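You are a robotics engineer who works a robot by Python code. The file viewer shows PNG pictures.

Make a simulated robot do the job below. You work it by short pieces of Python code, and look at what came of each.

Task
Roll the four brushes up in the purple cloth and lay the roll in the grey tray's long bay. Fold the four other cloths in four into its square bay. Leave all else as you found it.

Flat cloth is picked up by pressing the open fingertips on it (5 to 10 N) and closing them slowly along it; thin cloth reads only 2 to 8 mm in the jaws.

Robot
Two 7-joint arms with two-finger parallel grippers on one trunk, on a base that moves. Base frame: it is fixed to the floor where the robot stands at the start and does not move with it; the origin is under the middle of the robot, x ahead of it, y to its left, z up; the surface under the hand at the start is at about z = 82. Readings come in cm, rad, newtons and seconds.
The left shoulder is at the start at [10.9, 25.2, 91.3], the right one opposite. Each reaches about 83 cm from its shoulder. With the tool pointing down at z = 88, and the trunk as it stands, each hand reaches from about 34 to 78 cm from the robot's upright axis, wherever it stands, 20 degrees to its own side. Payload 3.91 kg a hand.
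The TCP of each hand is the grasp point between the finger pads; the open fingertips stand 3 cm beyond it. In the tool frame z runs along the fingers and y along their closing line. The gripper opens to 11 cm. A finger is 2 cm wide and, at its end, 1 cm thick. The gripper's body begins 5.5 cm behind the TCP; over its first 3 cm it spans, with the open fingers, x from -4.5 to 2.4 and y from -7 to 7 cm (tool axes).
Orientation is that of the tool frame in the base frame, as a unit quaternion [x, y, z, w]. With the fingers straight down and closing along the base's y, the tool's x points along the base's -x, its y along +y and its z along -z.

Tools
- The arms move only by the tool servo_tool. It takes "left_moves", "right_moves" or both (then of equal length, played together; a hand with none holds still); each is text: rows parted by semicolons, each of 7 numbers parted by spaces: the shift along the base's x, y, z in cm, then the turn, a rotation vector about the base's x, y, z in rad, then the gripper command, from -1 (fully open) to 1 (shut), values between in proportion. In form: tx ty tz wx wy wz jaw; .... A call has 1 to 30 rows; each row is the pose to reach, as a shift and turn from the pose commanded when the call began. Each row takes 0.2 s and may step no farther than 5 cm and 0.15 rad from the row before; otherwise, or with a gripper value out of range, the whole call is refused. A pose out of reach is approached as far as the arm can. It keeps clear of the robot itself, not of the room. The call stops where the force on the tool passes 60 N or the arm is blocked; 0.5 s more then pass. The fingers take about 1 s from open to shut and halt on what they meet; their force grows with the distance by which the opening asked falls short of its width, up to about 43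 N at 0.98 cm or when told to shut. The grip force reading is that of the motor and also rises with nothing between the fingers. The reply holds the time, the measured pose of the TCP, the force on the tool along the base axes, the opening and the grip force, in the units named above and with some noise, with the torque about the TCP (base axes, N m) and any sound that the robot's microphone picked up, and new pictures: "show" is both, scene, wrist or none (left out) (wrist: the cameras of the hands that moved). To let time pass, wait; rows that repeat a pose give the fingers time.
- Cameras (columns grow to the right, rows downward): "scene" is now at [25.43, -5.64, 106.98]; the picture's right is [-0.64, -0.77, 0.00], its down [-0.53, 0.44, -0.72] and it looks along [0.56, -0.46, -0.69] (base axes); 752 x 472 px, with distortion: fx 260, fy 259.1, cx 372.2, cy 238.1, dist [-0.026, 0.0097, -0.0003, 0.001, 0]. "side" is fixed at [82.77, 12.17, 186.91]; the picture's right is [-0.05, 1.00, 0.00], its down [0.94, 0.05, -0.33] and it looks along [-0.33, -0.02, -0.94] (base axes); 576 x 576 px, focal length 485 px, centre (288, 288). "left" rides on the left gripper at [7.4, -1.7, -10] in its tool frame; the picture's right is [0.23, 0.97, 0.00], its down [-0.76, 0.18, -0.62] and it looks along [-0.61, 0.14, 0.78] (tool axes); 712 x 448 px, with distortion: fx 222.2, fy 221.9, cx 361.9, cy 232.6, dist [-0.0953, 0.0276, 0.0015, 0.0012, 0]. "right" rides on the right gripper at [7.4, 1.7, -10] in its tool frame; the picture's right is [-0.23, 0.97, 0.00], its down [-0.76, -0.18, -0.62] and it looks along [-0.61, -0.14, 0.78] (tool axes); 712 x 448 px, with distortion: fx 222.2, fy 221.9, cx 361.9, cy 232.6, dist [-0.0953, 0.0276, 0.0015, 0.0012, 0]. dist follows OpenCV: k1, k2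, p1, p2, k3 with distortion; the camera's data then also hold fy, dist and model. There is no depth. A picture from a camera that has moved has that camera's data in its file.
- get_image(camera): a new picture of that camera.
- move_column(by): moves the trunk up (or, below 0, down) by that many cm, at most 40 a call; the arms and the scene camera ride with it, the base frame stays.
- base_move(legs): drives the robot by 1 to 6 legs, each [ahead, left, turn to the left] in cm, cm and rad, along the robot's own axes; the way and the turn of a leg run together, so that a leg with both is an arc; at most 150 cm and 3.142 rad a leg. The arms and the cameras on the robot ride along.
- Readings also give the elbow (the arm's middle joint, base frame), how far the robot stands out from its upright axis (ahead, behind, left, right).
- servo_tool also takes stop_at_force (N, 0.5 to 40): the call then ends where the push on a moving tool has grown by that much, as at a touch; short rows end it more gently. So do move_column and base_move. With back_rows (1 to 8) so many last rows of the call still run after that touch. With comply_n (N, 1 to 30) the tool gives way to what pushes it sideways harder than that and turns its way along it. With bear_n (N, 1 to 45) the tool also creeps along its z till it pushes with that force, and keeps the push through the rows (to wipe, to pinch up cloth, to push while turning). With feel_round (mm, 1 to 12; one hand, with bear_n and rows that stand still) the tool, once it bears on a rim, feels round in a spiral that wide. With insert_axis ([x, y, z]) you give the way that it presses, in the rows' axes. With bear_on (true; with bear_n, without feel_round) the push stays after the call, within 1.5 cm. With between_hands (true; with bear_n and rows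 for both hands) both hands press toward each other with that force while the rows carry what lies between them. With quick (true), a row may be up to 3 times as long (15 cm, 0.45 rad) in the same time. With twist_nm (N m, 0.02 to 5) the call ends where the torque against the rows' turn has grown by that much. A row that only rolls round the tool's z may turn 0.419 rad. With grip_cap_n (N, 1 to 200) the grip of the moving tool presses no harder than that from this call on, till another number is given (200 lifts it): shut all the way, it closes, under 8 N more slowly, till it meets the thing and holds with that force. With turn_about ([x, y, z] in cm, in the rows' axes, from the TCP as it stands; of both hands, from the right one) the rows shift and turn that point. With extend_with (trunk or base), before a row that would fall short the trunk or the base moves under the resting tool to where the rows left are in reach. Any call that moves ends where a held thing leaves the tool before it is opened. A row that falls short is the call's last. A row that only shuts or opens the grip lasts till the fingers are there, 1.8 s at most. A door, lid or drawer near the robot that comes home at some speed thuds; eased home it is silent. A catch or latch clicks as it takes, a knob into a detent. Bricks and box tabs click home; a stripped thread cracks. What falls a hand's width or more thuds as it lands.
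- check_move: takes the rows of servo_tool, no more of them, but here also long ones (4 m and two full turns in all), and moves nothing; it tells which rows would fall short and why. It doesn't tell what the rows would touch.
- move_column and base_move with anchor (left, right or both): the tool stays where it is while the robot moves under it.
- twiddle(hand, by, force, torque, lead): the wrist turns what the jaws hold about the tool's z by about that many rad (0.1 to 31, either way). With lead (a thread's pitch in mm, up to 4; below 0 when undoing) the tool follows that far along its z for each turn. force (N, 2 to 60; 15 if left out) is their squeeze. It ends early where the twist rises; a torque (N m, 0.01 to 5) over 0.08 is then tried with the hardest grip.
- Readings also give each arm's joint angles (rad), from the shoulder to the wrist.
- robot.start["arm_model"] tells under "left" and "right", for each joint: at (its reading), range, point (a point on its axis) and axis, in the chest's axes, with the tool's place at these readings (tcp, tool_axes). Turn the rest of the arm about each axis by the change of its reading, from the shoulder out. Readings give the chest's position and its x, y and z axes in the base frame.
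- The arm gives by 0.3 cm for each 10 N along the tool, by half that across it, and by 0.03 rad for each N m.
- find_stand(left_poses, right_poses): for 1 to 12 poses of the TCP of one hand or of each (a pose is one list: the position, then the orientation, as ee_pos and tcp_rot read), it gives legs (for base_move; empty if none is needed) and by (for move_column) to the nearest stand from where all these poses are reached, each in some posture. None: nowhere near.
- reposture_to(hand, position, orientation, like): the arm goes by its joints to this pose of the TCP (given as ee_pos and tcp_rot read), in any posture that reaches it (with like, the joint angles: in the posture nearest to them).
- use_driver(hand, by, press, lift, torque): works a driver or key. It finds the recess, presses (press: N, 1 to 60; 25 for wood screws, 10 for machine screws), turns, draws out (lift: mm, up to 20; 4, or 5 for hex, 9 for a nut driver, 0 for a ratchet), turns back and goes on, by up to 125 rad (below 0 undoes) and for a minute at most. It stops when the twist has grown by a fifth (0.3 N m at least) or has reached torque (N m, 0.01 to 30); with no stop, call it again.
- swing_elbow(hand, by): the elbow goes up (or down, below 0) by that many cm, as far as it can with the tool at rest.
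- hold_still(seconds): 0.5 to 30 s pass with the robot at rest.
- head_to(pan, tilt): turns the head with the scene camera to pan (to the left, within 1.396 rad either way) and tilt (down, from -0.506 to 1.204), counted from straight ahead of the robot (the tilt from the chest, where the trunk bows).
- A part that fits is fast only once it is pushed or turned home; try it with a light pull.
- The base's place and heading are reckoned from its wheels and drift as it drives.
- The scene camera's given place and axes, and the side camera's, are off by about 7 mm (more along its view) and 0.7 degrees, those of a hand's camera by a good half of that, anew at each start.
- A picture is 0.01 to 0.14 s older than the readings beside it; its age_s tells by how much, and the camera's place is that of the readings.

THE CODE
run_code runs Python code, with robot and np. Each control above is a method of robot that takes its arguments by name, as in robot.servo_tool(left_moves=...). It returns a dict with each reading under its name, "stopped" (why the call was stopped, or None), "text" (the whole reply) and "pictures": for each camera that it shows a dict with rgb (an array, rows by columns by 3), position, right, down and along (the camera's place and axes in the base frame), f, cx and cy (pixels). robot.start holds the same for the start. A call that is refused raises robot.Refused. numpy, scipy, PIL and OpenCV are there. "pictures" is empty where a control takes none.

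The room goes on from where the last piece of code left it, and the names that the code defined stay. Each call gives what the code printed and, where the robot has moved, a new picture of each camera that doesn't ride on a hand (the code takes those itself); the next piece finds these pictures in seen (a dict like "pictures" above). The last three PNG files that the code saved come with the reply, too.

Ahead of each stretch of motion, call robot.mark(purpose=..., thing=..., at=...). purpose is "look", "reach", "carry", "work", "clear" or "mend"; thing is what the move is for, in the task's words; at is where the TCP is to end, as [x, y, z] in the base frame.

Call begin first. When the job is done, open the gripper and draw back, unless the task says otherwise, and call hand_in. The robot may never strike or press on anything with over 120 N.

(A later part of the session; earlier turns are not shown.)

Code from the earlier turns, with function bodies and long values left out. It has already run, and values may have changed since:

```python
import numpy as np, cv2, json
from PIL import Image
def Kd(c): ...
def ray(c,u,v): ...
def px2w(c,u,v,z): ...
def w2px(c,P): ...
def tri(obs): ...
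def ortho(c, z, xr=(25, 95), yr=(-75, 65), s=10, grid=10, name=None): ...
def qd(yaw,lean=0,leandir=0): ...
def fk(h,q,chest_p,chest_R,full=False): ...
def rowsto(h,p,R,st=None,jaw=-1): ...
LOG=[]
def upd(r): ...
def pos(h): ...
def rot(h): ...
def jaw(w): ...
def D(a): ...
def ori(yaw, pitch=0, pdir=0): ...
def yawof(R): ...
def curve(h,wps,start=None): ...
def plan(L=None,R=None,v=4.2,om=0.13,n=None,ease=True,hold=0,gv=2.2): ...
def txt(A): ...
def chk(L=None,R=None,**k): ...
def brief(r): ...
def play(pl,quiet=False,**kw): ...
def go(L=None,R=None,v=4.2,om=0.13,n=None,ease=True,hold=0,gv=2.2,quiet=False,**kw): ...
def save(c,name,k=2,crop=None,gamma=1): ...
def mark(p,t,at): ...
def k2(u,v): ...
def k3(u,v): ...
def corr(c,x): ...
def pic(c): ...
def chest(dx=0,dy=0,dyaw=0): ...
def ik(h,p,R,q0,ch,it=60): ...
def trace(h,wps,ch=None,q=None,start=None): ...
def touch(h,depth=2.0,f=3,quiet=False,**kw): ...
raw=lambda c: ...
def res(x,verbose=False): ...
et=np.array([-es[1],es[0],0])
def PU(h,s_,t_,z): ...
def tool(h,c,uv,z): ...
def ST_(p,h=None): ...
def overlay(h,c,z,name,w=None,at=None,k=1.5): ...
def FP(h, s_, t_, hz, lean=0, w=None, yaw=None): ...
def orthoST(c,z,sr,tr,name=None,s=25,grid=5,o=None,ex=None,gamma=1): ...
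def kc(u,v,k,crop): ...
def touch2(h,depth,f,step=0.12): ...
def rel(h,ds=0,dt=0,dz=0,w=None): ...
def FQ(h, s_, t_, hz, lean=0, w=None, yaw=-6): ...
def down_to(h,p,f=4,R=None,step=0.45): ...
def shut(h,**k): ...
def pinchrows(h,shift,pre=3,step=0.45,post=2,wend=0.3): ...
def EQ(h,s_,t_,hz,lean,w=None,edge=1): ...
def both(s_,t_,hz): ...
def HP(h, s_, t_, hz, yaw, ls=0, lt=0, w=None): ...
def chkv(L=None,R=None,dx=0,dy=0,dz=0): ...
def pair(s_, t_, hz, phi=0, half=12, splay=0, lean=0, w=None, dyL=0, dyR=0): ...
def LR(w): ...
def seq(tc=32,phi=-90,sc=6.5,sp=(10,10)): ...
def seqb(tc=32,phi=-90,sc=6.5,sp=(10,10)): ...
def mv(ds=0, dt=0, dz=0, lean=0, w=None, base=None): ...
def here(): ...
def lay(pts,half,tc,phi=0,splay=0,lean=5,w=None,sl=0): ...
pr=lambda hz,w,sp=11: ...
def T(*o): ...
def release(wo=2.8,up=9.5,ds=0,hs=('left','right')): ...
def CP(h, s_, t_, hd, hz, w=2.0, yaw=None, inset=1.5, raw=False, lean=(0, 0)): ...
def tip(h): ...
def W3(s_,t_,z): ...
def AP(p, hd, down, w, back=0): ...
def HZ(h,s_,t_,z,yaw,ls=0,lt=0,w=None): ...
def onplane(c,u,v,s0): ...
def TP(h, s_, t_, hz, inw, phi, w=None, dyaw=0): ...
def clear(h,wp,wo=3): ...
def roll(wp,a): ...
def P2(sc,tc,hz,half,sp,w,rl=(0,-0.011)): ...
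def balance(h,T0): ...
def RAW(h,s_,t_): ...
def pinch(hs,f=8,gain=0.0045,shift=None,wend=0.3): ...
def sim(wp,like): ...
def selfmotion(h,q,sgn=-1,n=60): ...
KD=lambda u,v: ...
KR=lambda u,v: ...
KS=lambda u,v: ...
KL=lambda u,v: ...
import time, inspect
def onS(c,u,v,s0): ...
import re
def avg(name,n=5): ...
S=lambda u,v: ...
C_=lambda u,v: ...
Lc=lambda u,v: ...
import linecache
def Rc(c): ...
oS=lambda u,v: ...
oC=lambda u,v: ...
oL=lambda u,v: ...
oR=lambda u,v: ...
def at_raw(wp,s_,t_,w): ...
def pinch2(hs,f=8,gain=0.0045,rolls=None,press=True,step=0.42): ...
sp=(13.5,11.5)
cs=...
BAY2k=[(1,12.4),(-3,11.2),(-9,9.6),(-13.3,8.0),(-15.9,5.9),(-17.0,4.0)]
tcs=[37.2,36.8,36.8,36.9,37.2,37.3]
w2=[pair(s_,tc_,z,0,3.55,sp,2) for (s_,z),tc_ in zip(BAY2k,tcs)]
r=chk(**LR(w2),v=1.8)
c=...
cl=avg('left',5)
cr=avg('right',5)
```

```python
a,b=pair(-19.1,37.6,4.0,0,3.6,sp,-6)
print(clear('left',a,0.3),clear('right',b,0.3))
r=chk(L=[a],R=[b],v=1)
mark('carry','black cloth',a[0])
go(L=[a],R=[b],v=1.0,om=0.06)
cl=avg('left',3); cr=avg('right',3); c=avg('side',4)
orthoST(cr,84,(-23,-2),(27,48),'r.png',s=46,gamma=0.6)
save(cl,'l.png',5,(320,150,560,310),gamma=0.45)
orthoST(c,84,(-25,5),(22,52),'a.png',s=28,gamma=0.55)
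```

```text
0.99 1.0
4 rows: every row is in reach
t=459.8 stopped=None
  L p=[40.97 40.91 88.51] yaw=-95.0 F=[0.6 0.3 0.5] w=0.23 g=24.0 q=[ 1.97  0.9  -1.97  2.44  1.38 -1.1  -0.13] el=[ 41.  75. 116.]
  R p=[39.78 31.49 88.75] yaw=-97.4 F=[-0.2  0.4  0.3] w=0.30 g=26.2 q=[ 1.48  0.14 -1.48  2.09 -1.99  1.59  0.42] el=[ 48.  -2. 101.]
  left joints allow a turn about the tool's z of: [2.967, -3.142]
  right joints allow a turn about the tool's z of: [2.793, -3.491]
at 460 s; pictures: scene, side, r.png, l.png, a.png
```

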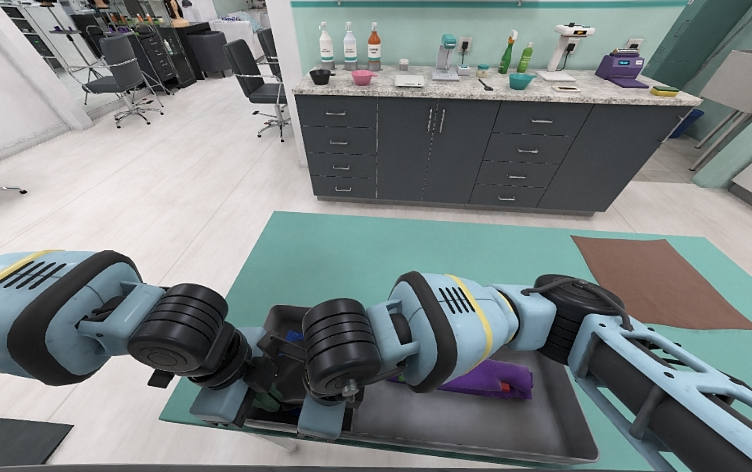

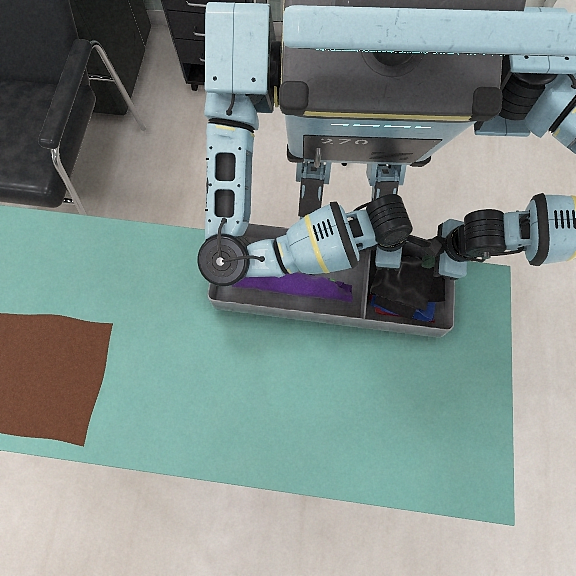

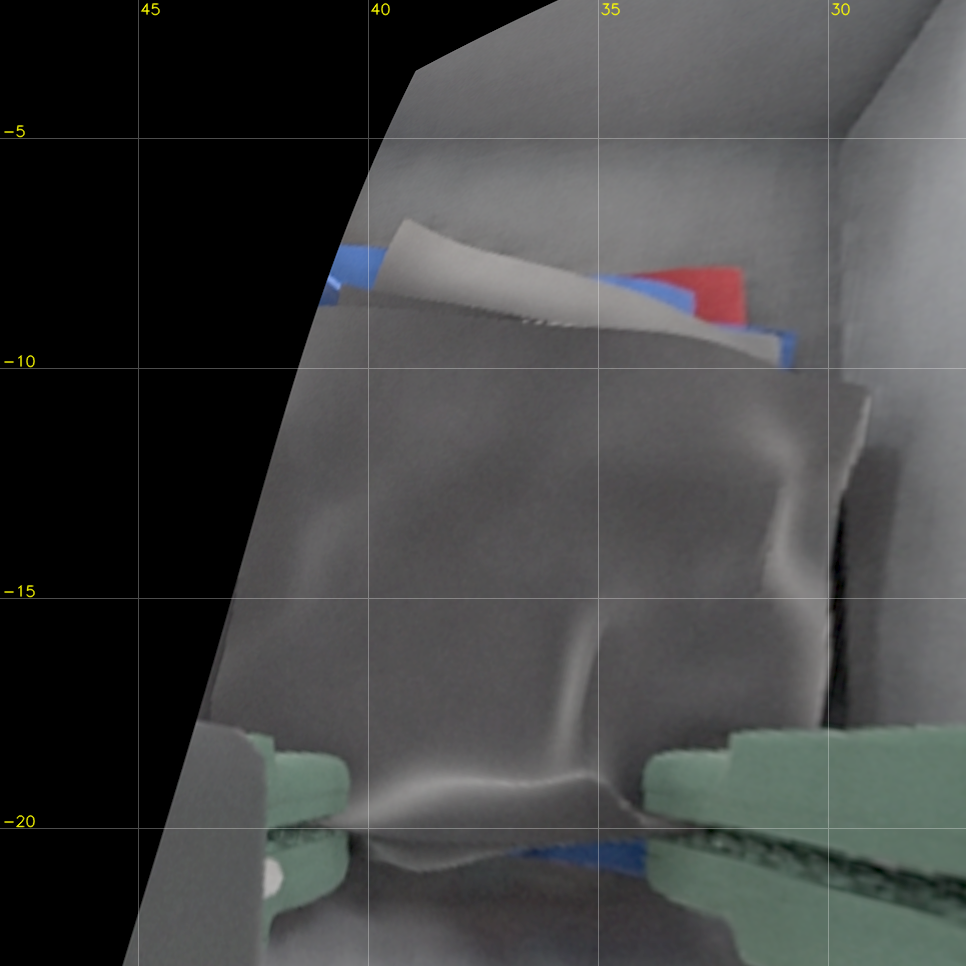

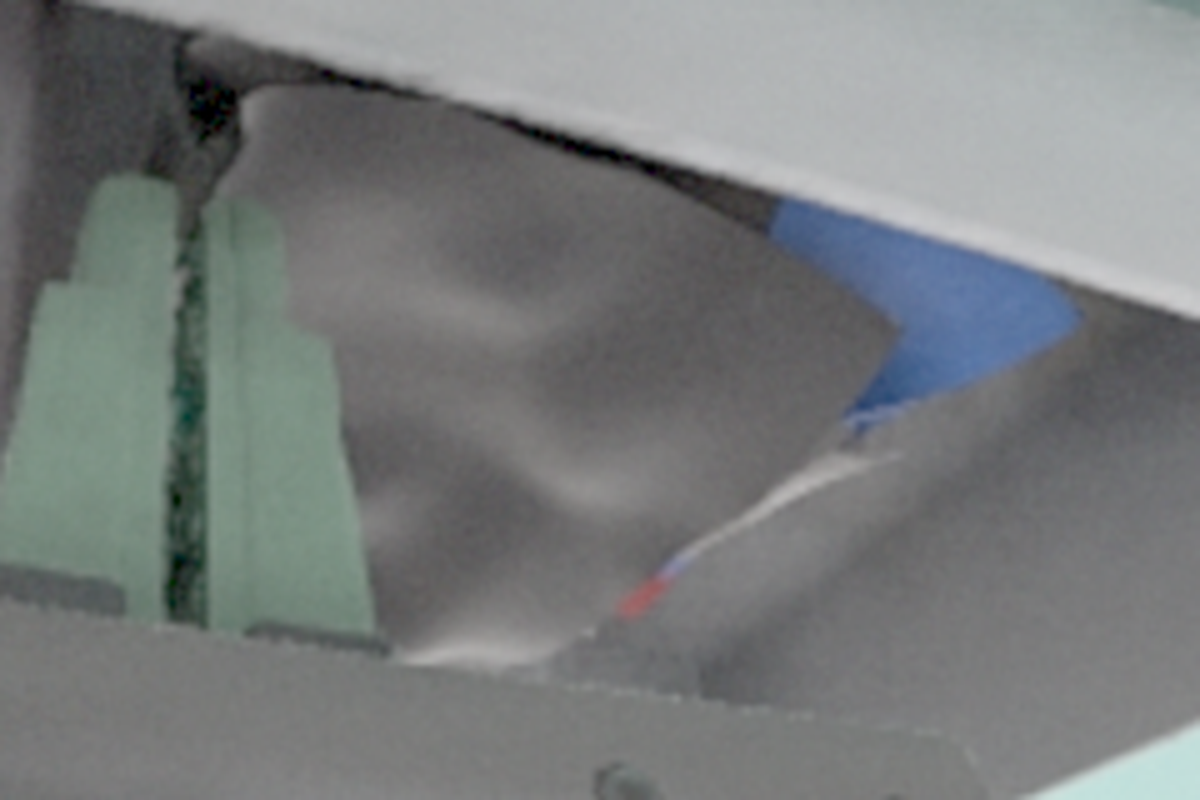

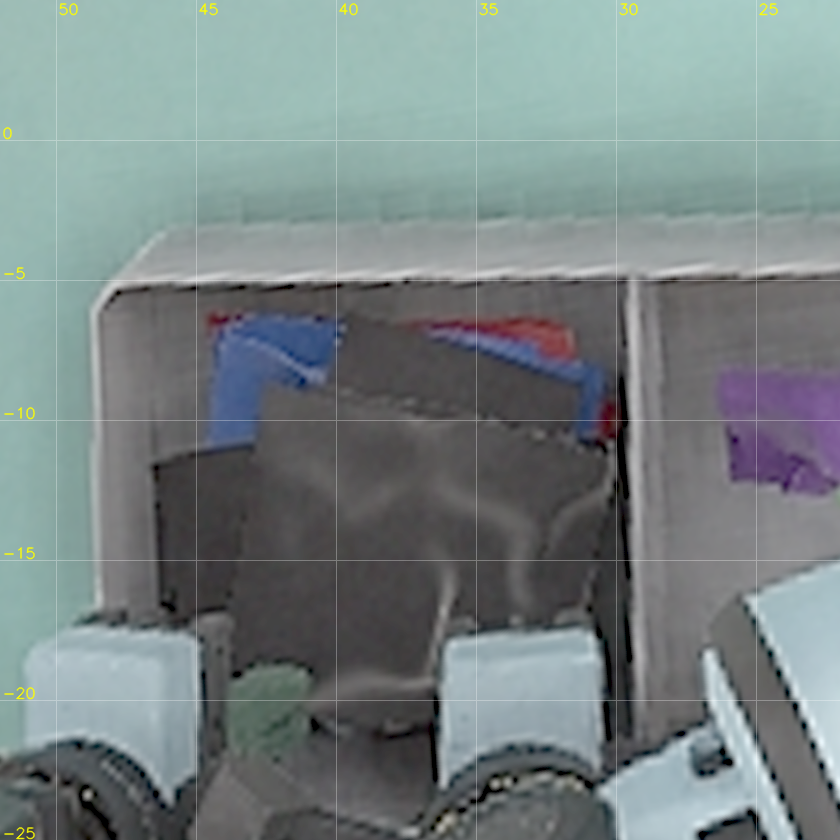

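```python
allsrc={i:''.join(linecache.getlines('code%d'%i)) for i in range(1,170)}
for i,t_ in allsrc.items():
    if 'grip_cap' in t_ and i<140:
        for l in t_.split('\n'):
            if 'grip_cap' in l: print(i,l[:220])
def rd(tx,k):
    m=re.search(k+r': (.*)',tx); return m.group(1) if m else None
for i in [24,26,27,60,61,65,66,67,80,81,85,86,89,90,91,92,100,107,108,109,110,135,136,137]+list(range(len(LOG)-8,len(LOG))):
    tx=LOG[i]; print(i,rd(tx,'time'),rd(tx,'left_grip_width'),rd(tx,'left_grasp_force'),rd(tx,'right_grip_width'),rd(tx,'right_grasp_force'),rd(tx,'left_ee_pos'),rd(tx,'right_ee_pos'))
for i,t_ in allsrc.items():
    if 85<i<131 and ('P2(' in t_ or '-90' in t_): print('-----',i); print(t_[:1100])
```

```text
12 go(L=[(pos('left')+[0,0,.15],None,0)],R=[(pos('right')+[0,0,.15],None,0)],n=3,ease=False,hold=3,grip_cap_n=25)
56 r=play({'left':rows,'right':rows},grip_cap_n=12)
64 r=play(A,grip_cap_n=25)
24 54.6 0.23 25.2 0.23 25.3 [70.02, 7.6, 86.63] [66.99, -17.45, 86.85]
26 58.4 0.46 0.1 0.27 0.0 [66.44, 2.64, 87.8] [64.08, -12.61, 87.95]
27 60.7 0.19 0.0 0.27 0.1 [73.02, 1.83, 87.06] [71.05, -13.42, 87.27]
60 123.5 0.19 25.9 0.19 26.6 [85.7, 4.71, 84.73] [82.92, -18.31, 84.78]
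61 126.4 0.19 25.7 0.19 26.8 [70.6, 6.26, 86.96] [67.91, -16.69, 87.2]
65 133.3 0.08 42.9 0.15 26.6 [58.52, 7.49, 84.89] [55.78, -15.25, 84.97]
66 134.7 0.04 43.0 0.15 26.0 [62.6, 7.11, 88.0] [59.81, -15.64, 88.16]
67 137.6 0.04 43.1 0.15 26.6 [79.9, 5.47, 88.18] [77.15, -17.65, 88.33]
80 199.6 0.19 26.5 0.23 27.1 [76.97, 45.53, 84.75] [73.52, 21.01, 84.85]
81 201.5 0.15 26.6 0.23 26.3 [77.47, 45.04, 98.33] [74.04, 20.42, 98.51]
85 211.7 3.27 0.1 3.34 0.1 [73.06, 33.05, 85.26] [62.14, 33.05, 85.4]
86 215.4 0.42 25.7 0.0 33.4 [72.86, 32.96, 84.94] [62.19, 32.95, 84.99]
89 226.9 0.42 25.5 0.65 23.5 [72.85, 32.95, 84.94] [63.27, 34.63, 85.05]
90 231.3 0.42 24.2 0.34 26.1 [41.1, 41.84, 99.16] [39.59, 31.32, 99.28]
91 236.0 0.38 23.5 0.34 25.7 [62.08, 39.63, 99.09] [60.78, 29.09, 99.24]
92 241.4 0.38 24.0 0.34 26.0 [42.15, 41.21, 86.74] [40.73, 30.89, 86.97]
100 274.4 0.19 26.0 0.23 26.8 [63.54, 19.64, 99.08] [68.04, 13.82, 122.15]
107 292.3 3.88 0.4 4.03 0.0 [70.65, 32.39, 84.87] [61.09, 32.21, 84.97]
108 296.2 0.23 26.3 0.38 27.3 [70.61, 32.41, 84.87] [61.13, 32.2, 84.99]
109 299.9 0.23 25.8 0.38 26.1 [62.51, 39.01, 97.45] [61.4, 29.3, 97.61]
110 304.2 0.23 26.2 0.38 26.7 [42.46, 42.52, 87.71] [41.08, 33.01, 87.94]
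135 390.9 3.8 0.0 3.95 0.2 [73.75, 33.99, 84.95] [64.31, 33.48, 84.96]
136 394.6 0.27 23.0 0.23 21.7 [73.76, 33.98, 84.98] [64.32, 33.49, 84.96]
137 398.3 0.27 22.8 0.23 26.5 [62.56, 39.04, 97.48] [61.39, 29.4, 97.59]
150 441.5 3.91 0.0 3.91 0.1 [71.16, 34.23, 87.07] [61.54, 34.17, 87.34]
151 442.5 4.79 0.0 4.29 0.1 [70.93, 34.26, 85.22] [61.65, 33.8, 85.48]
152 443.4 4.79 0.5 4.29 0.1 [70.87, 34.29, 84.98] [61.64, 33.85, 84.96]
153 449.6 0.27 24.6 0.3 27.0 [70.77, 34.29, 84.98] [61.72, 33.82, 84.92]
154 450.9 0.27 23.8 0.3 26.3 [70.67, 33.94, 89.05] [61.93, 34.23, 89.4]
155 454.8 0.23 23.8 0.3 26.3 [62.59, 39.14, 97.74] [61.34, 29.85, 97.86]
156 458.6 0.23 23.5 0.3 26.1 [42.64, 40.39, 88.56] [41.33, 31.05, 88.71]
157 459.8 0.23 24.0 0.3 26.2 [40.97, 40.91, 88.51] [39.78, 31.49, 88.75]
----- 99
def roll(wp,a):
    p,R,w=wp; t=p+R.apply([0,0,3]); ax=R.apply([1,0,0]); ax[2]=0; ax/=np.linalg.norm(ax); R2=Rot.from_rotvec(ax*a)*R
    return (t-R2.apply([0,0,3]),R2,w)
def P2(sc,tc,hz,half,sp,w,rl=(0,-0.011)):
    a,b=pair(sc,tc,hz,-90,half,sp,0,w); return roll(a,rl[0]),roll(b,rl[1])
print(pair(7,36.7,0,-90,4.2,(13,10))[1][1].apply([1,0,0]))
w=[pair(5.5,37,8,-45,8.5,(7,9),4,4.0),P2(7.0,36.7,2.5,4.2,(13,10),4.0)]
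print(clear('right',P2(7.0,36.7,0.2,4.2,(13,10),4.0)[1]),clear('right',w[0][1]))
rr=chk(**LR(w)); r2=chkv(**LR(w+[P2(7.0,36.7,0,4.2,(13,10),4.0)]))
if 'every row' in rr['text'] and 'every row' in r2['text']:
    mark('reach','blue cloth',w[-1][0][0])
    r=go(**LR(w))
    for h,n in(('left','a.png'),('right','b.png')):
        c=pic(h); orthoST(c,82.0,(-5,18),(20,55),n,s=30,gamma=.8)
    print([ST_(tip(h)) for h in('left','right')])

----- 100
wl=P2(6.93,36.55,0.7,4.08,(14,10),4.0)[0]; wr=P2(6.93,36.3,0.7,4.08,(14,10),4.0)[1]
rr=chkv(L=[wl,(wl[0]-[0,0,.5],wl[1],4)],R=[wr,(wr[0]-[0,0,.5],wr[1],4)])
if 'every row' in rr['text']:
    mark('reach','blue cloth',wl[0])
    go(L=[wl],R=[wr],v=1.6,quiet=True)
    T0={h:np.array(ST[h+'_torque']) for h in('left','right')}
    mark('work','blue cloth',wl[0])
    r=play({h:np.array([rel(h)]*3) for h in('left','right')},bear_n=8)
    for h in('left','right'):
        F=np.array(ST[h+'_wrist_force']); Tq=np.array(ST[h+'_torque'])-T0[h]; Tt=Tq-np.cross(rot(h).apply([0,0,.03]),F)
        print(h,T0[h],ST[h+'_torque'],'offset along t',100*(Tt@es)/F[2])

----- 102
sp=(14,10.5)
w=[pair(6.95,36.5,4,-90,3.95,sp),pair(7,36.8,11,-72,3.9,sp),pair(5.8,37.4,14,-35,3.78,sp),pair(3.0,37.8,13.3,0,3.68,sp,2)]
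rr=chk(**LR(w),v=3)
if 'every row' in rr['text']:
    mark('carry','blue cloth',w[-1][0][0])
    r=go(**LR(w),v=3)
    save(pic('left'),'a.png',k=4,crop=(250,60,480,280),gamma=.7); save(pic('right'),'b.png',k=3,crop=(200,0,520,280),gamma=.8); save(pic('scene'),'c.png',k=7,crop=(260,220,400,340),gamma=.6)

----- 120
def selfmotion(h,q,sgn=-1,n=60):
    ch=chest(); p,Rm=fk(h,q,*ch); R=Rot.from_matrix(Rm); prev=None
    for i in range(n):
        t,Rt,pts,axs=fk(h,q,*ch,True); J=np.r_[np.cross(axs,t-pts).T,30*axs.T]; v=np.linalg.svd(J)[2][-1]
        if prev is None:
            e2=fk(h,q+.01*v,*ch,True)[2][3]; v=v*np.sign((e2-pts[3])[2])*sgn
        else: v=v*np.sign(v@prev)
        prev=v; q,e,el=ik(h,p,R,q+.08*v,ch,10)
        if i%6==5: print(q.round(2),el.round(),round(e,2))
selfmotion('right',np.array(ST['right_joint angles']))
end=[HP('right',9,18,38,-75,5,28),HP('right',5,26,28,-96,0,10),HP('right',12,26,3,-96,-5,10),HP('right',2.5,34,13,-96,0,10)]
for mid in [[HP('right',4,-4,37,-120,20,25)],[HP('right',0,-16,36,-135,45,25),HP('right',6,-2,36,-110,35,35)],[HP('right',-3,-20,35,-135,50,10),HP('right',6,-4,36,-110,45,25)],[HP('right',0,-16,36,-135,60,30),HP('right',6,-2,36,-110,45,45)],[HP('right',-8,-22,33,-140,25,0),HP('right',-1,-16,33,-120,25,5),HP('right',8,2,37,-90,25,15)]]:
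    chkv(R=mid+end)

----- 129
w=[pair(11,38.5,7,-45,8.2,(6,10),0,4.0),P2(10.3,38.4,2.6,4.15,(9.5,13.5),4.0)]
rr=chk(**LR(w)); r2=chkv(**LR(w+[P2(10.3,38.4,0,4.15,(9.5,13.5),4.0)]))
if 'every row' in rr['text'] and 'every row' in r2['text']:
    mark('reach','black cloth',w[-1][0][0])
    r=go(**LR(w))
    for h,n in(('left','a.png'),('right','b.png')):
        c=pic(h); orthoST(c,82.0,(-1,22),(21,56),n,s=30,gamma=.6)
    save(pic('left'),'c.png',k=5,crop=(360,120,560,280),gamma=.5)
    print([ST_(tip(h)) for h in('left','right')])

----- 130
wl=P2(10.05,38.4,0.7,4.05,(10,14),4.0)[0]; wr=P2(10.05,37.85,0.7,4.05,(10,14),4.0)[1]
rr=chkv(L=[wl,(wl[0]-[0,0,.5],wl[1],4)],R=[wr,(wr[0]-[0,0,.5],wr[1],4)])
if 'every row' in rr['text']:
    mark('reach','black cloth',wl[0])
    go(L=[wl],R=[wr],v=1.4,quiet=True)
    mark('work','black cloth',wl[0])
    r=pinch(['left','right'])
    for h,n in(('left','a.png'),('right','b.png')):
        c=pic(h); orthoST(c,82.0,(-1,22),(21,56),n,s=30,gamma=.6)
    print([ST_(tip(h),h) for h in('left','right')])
at 460 s; pictures: none, as the robot has not moved
```

```python
pts=[(-17.5,37.6,8.5,-3),(-12,37.3,16.5,2),(-4,35,21.5,5),(5,29,23.5,7),(10.5,23,24.5,7)]
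w=[pair(s_,t_,z,0,3.55,sp,ln) for s_,t_,z,ln in pts]
Lw=[a for a,b in w]; Rw=[b for a,b in w]
aL,aR=w[-1]
Rw2=[(aR[0],aR[1],2.8),(aR[0]+np.array([0,0,2.0])-1.5*et,aR[1],2.8),HP('right',9,7,24,-96,8,10,2.8)]
Lw2=[(aL[0],aL[1],None),(aL[0]+np.array([0,0,1.5]),aL[1],None),HP('left',10.5,26.5,29.5,-96,7,0)]
r=chk(L=Lw+Lw2,R=Rw+Rw2,v=3.5)
if 'every row' in r['text']:
    mark('mend','black cloth',Lw2[-1][0])
    go(L=Lw,R=Rw,v=3.8,quiet=True)
    go(L=Lw2,R=Rw2,v=3.5,gv=1.4)
    time.sleep(1.0)
    cs=avg('scene',3); c=avg('side',2); cl=pic('left'); cr=pic('right')
    save(cs,'s.png',7,(330,140,460,300),gamma=0.45)
    save(c,'c.png',8,(285,325,405,430),gamma=0.6)
    save(cl,'l.png',4,(240,60,480,260),gamma=0.55)
```

```text
20 rows: every row is in reach
t=464.9 stopped=None
  L p=[ 68.08  22.64 114.12] yaw=-95.7 F=[-0.1  0.4 -0.1] w=0.23 g=24.4 q=[ 2.38  0.04 -1.7   1.14  1.87 -1.57 -0.59] el=[ 49.  49. 129.]
  R p=[ 64.     1.92 108.77] yaw=-95.1 F=[-0.6  0.   0.3] w=2.81 g=0.0 q=[ 1.83  0.82 -1.05  1.82 -1.61  1.77 -0.51] el=[ 43. -23. 115.]
  left joints allow a turn about the tool's z of: [2.443, -3.84]
  right joints allow a turn about the tool's z of: [3.491, -2.443]
at 466 s; pictures: scene, side, s.png, c.png, l.png
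```

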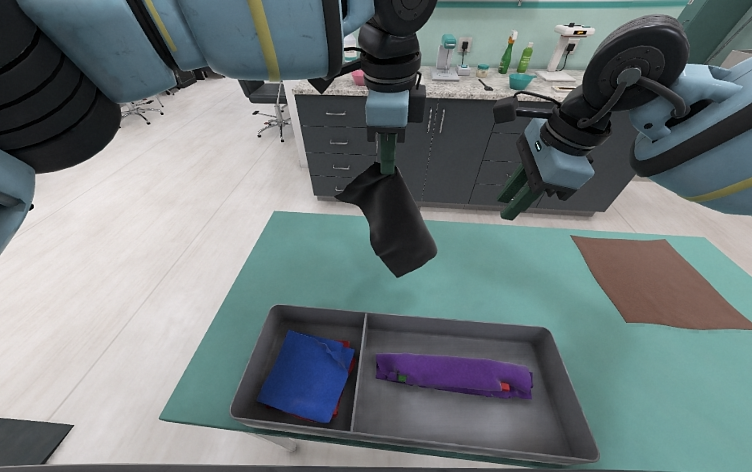

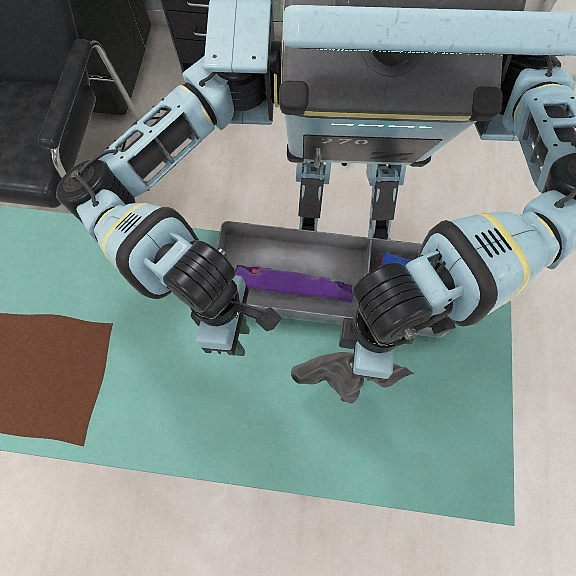

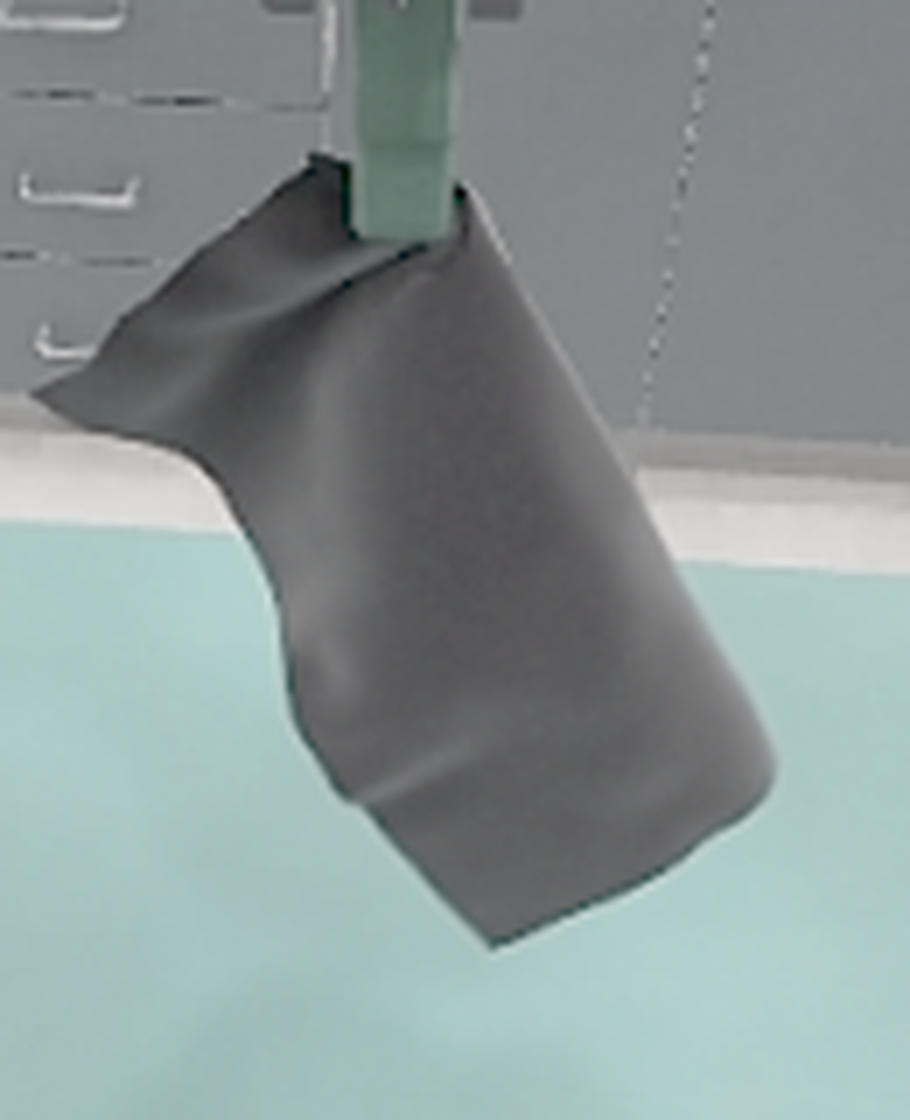

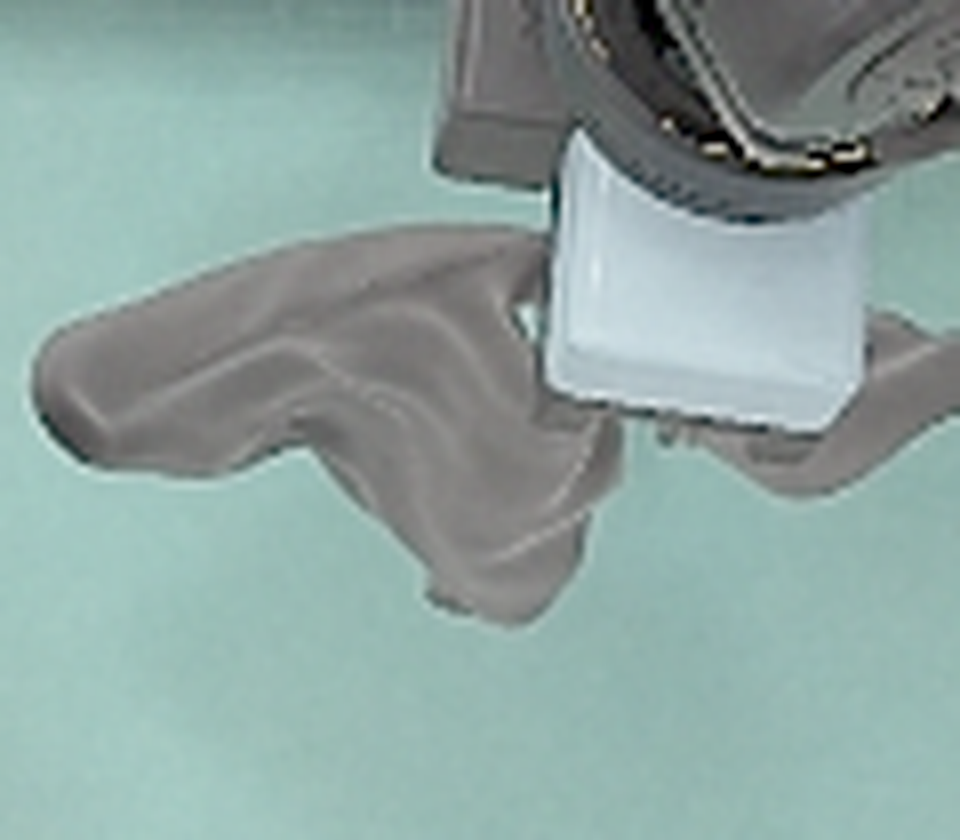

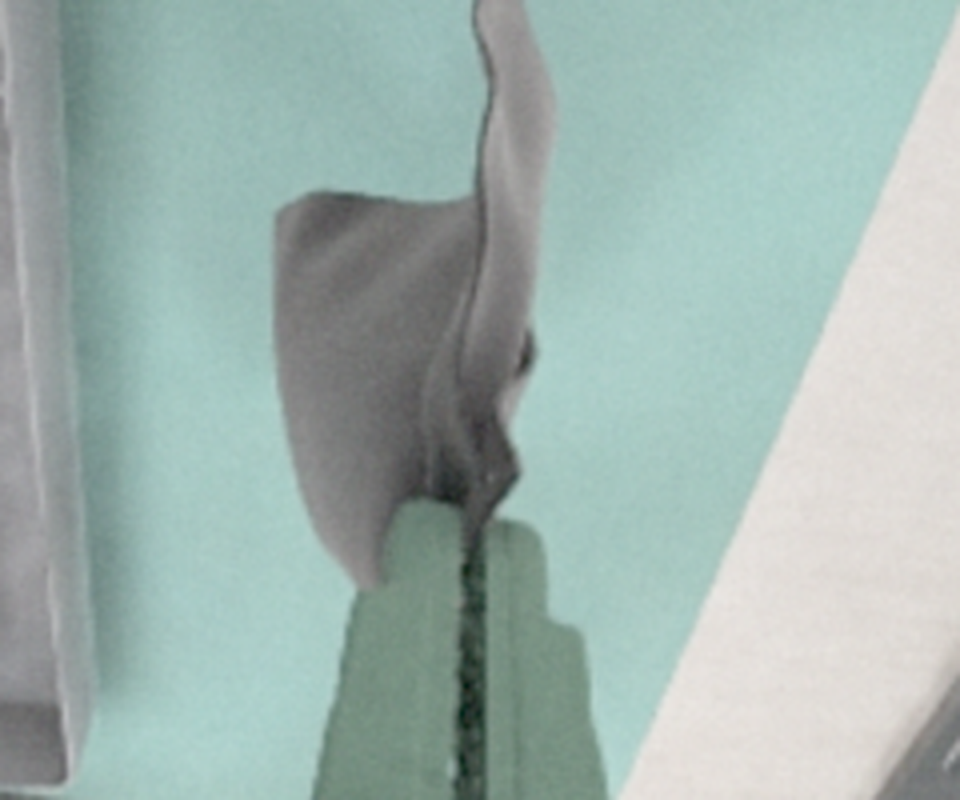

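```python
cs=avg('scene',3); c=avg('side',3); cl=avg('left',2); cr=avg('right',2)
save(cs,'s.png',7,(330,140,460,300),gamma=0.45)
save(c,'c.png',8,(285,325,425,430),gamma=0.6)
a=Image.fromarray((255*(cl['rgb'][0:260,240:480]/255.)**0.55).astype('uint8')).resize((720,780),Image.LANCZOS)
b=Image.fromarray((255*(cr['rgb'][0:130,240:480]/255.)**0.7).astype('uint8')).resize((720,390),Image.LANCZOS)
im=Image.new('RGB',(720,1170)); im.paste(a,(0,0)); im.paste(b,(0,780)); im.save('l.png')
oS=lambda u,v:(cs,330+u/7,140+v/7); oC=lambda u,v:(c,285+u/8,325+v/8); oL=lambda u,v:(cl,240+u/4,60+v/4)
for nm,ob in[('M2',[oS(775,780),oC(35,380)]),('C4',[oS(492,945),oL(310,192)]),('C4b',[oS(492,945),oL(277,212)]),('edge',[oS(345,798),oL(277,212)])]:
    p,e=tri(ob); print(nm,ST_(p).round(1),e)
for z in(85,87,89,92):
    print(z,'scene C4',ST_(px2w(*oS(492,945),z)).round(1),'side',[ST_(px2w(*oC(*q),z))[:2].round(1).tolist() for q in[(35,380),(100,465),(230,478),(300,445),(430,598),(515,625),(400,228)]])
```

```text
M2 [10.5 15.2 92.3] [0.19, 0.19]
C4 [ 7.4 25.3 85.9] [2.42, 2.42]
C4b [ 6.3 25.  87.5] [2.08, 2.08]
edge [ 6.3 28.1 94.5] [0.48, 0.48]
85 scene C4 [ 8.9 22.9 85. ] side [[9.4, 15.1], [11.3, 17.1], [11.1, 20.5], [10.0, 22.2], [13.4, 26.0], [13.7, 28.2], [4.0, 24.1]]
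87 scene C4 [ 7.4 23.  87. ] side [[9.7, 15.2], [11.6, 17.2], [11.4, 20.5], [10.3, 22.1], [13.6, 25.8], [14.0, 28.0], [4.4, 24.0]]
89 scene C4 [ 5.9 23.1 89. ] side [[10.0, 15.3], [11.9, 17.2], [11.7, 20.4], [10.7, 22.0], [13.9, 25.7], [14.2, 27.8], [4.9, 23.8]]
92 scene C4 [ 3.7 23.2 92. ] side [[10.5, 15.4], [12.3, 17.2], [12.1, 20.3], [11.1, 21.9], [14.2, 25.4], [14.6, 27.5], [5.5, 23.7]]
at 470 s; pictures: s.png, c.png, l.png
```

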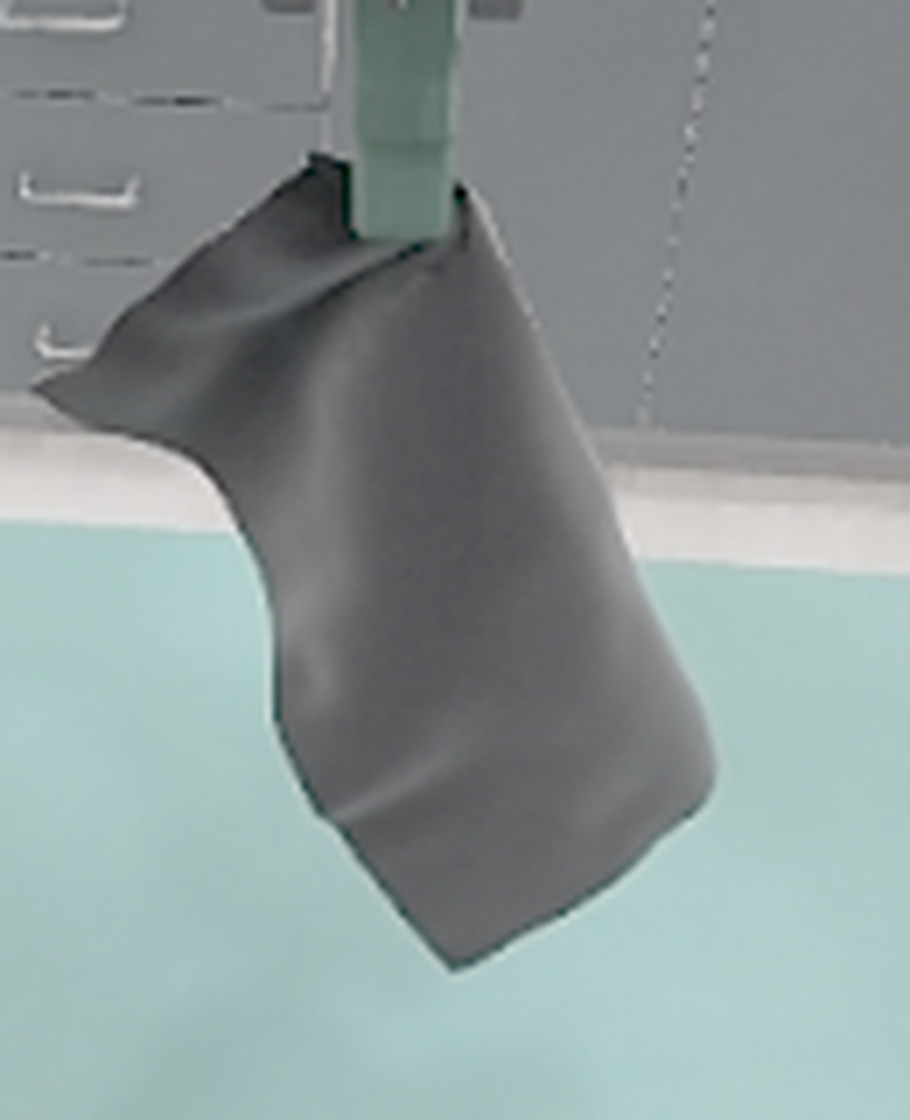

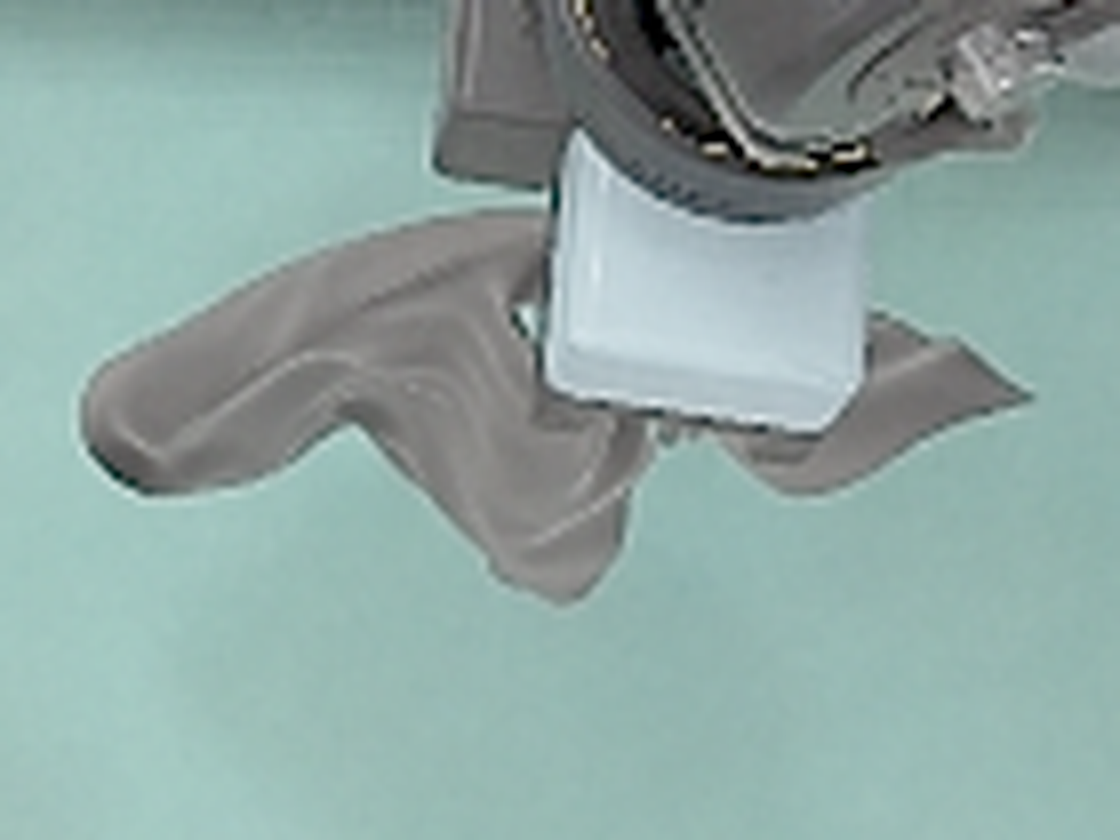

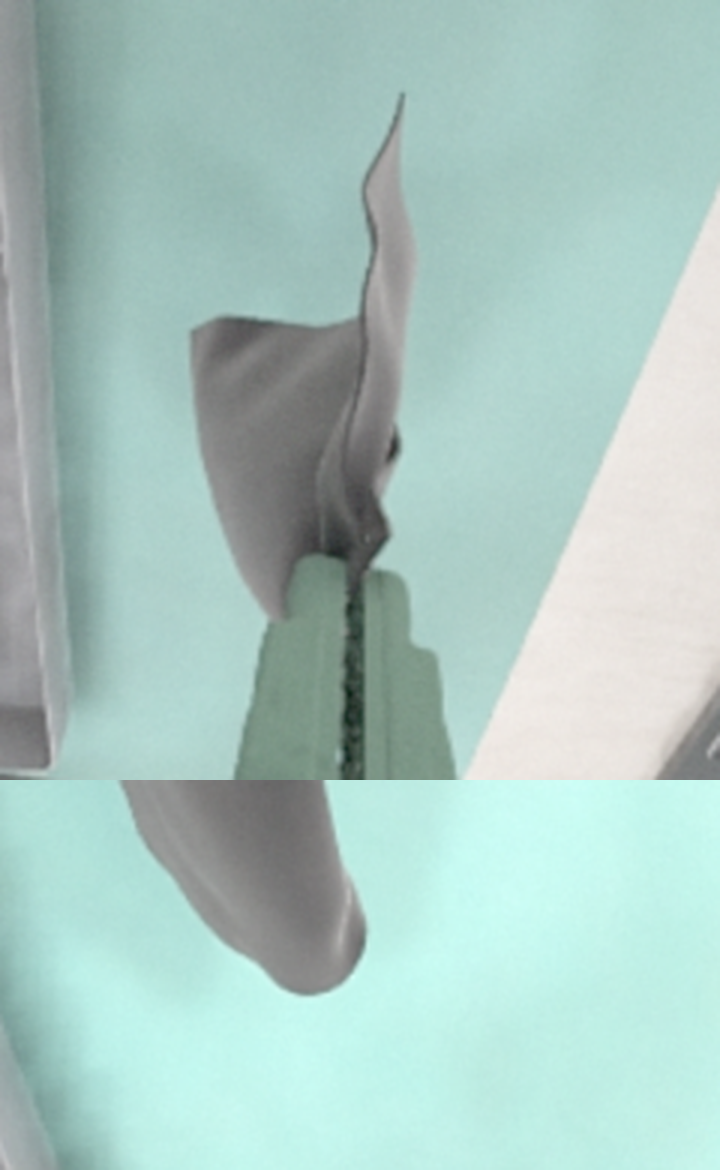

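```python
L2=[HP('left',10.5,29.5,23.5,-96,6,0),HP('left',10.5,35.5,17.5,-96,5,0),HP('left',10.5,42,11,-96,3,0),HP('left',10.5,47.5,5.2,-96,0,0),HP('left',10.5,51,2.2,-96,0,0)]
R2w=[HP('right',9.2,7.3,23.3,-96,7,10,2.8),HP('right',9.6,9.5,20,-96,5,10,2.8),HP('right',10,13,15.5,-96,3,9,2.8),HP('right',10.3,16.5,12,-96,1,8,2.8),HP('right',10.5,19,10,-96,0,7,2.8)]
r=chk(L=L2,R=R2w,v=2.4)
mark('mend','black cloth',L2[-1][0])
go(L=L2,R=R2w,v=2.4)
cs=avg('scene',3); c=avg('side',3); cl=avg('left',2); cr=avg('right',2)
orthoST(c,82,(-5,28),(15,58),'a.png',s=24,gamma=0.55)
save(cs,'s.png',8,(265,225,400,320),gamma=0.45)
save(cr,'r.png',1.5,gamma=0.6)
```

```text
17 rows: every row is in reach
t=474.0 stopped=None
  L p=[71.05 46.98 86.83] yaw=-96.2 F=[0.2 0.1 0.3] w=0.23 g=24.1 q=[ 1.97  0.54 -1.91  1.31  1.65 -1.24 -0.92] el=[ 48.  65. 116.]
  R p=[67.37 13.72 94.76] yaw=-96.4 F=[-0.4 -0.1  0.5] w=2.81 g=0.0 q=[ 1.69  0.46 -1.24  1.52 -1.79  1.64 -0.46] el=[ 48. -12. 109.]
  left joints allow a turn about the tool's z of: [2.094, -4.014]
  right joints allow a turn about the tool's z of: [3.491, -2.443]
at 474 s; pictures: scene, side, a.png, s.png, r.png
```

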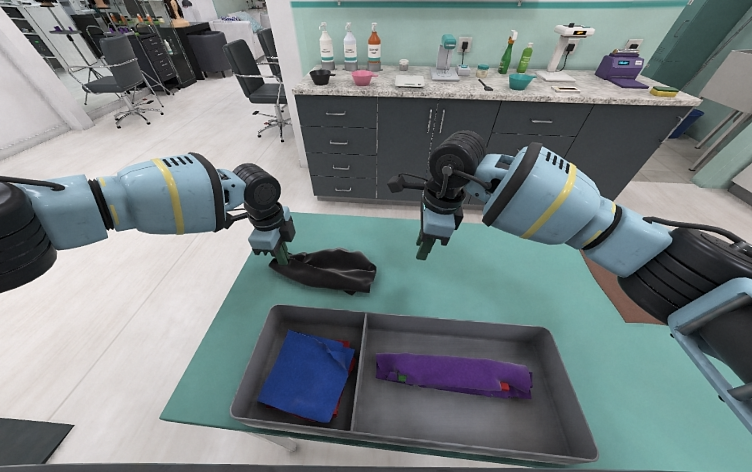

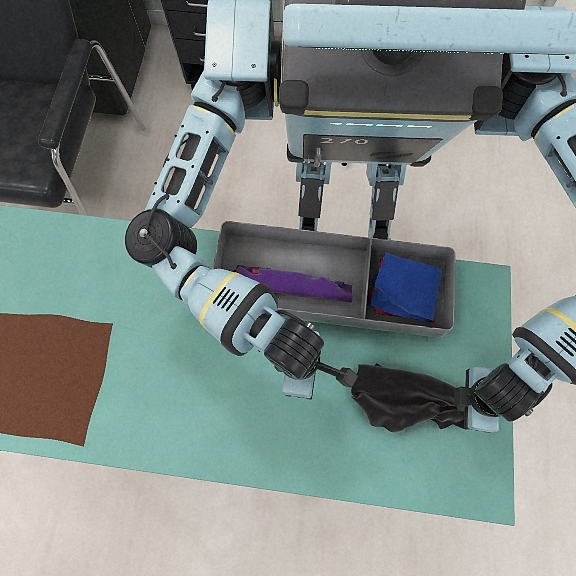

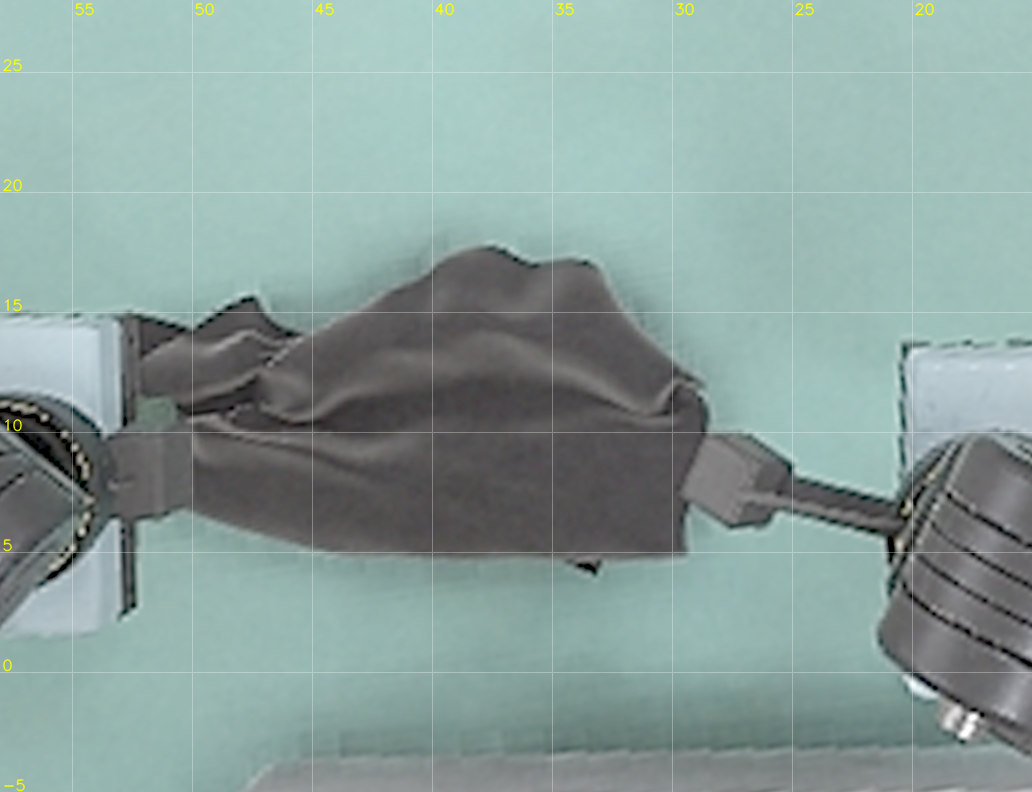

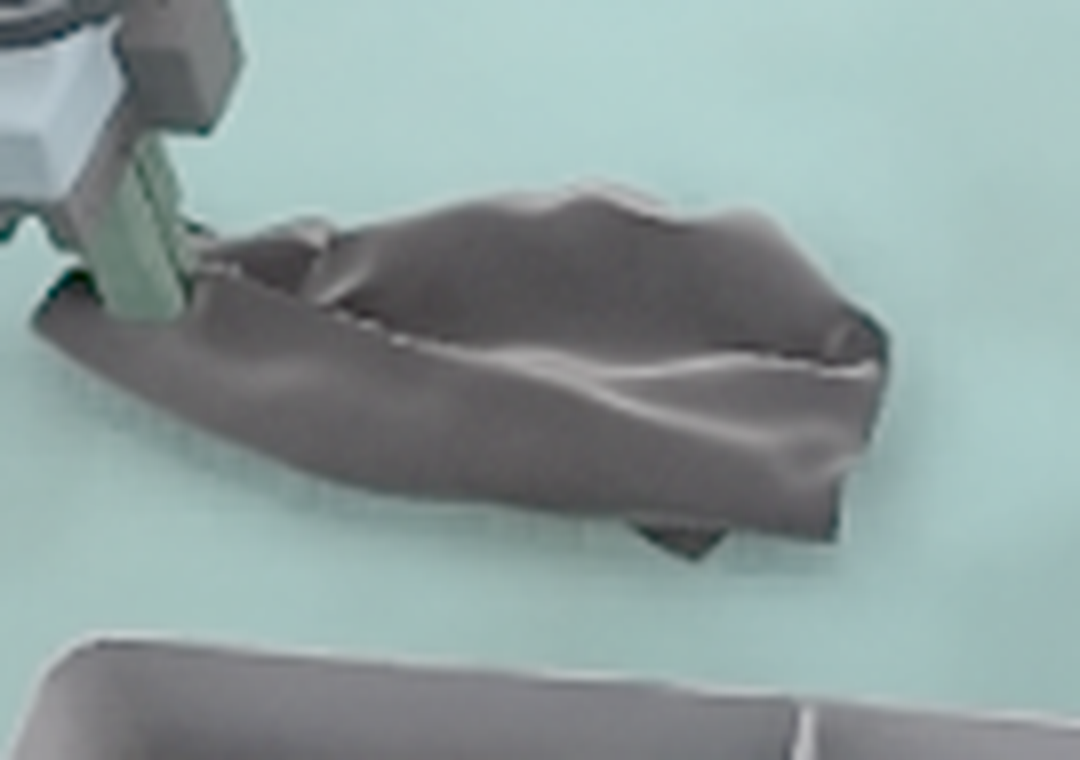

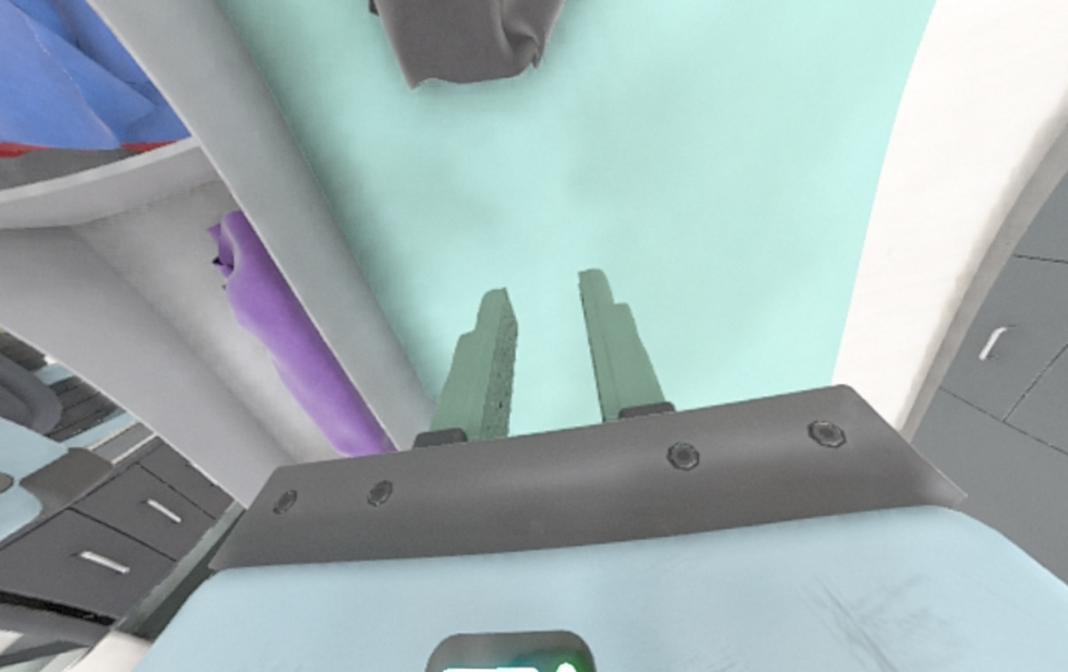

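```python
L1=[HP('left',10.5,46,11,-96,2,0),HP('left',10,40,21,-80,4,0),HP('left',9,38,28,-45,6,0),HP('left',8,38,29,-8,6,0)]
L2=[HP('left',9.5,38,24,-8,10,0),HP('left',15,38,18,-8,17,0),HP('left',21,38,11,-8,25,0),HP('left',26.5,38,4.5,-8,32,0)]
r=chk(L=L1+L2,v=3.5)
if 'every row' in r['text']:
    mark('mend','black cloth',L1[-1][0])
    go(L=L1,v=3.2,om=0.11)
    time.sleep(1.5)
    cs=avg('scene',3); c=avg('side',2); cl=pic('left'); cr=pic('right')
    save(cs,'s.png',6,(250,140,420,310),gamma=0.45)
    save(c,'c.png',7,(340,310,490,440),gamma=0.6)
    save(cl,'l.png',4,(240,40,480,280),gamma=0.55)
```

```text
27 rows: every row is in reach
t=478.3 stopped=None
  L p=[ 66.92  34.28 113.65] yaw=-8.1 F=[ 0.   0.4 -0.3] w=0.23 g=24.2 q=[ 2.5   0.36 -1.87  1.46  1.97 -1.47  0.88] el=[ 46.  59. 132.]
  R p=[67.39 13.71 94.78] yaw=-96.4 F=[-0.4  0.1  0.4] w=2.81 g=0.1 q=[ 1.69  0.46 -1.24  1.52 -1.79  1.64 -0.46] el=[ 48. -12. 109.]
  left joints allow a turn about the tool's z of: [3.84, -2.443]
at 480 s; pictures: scene, side, s.png, c.png, l.png
```

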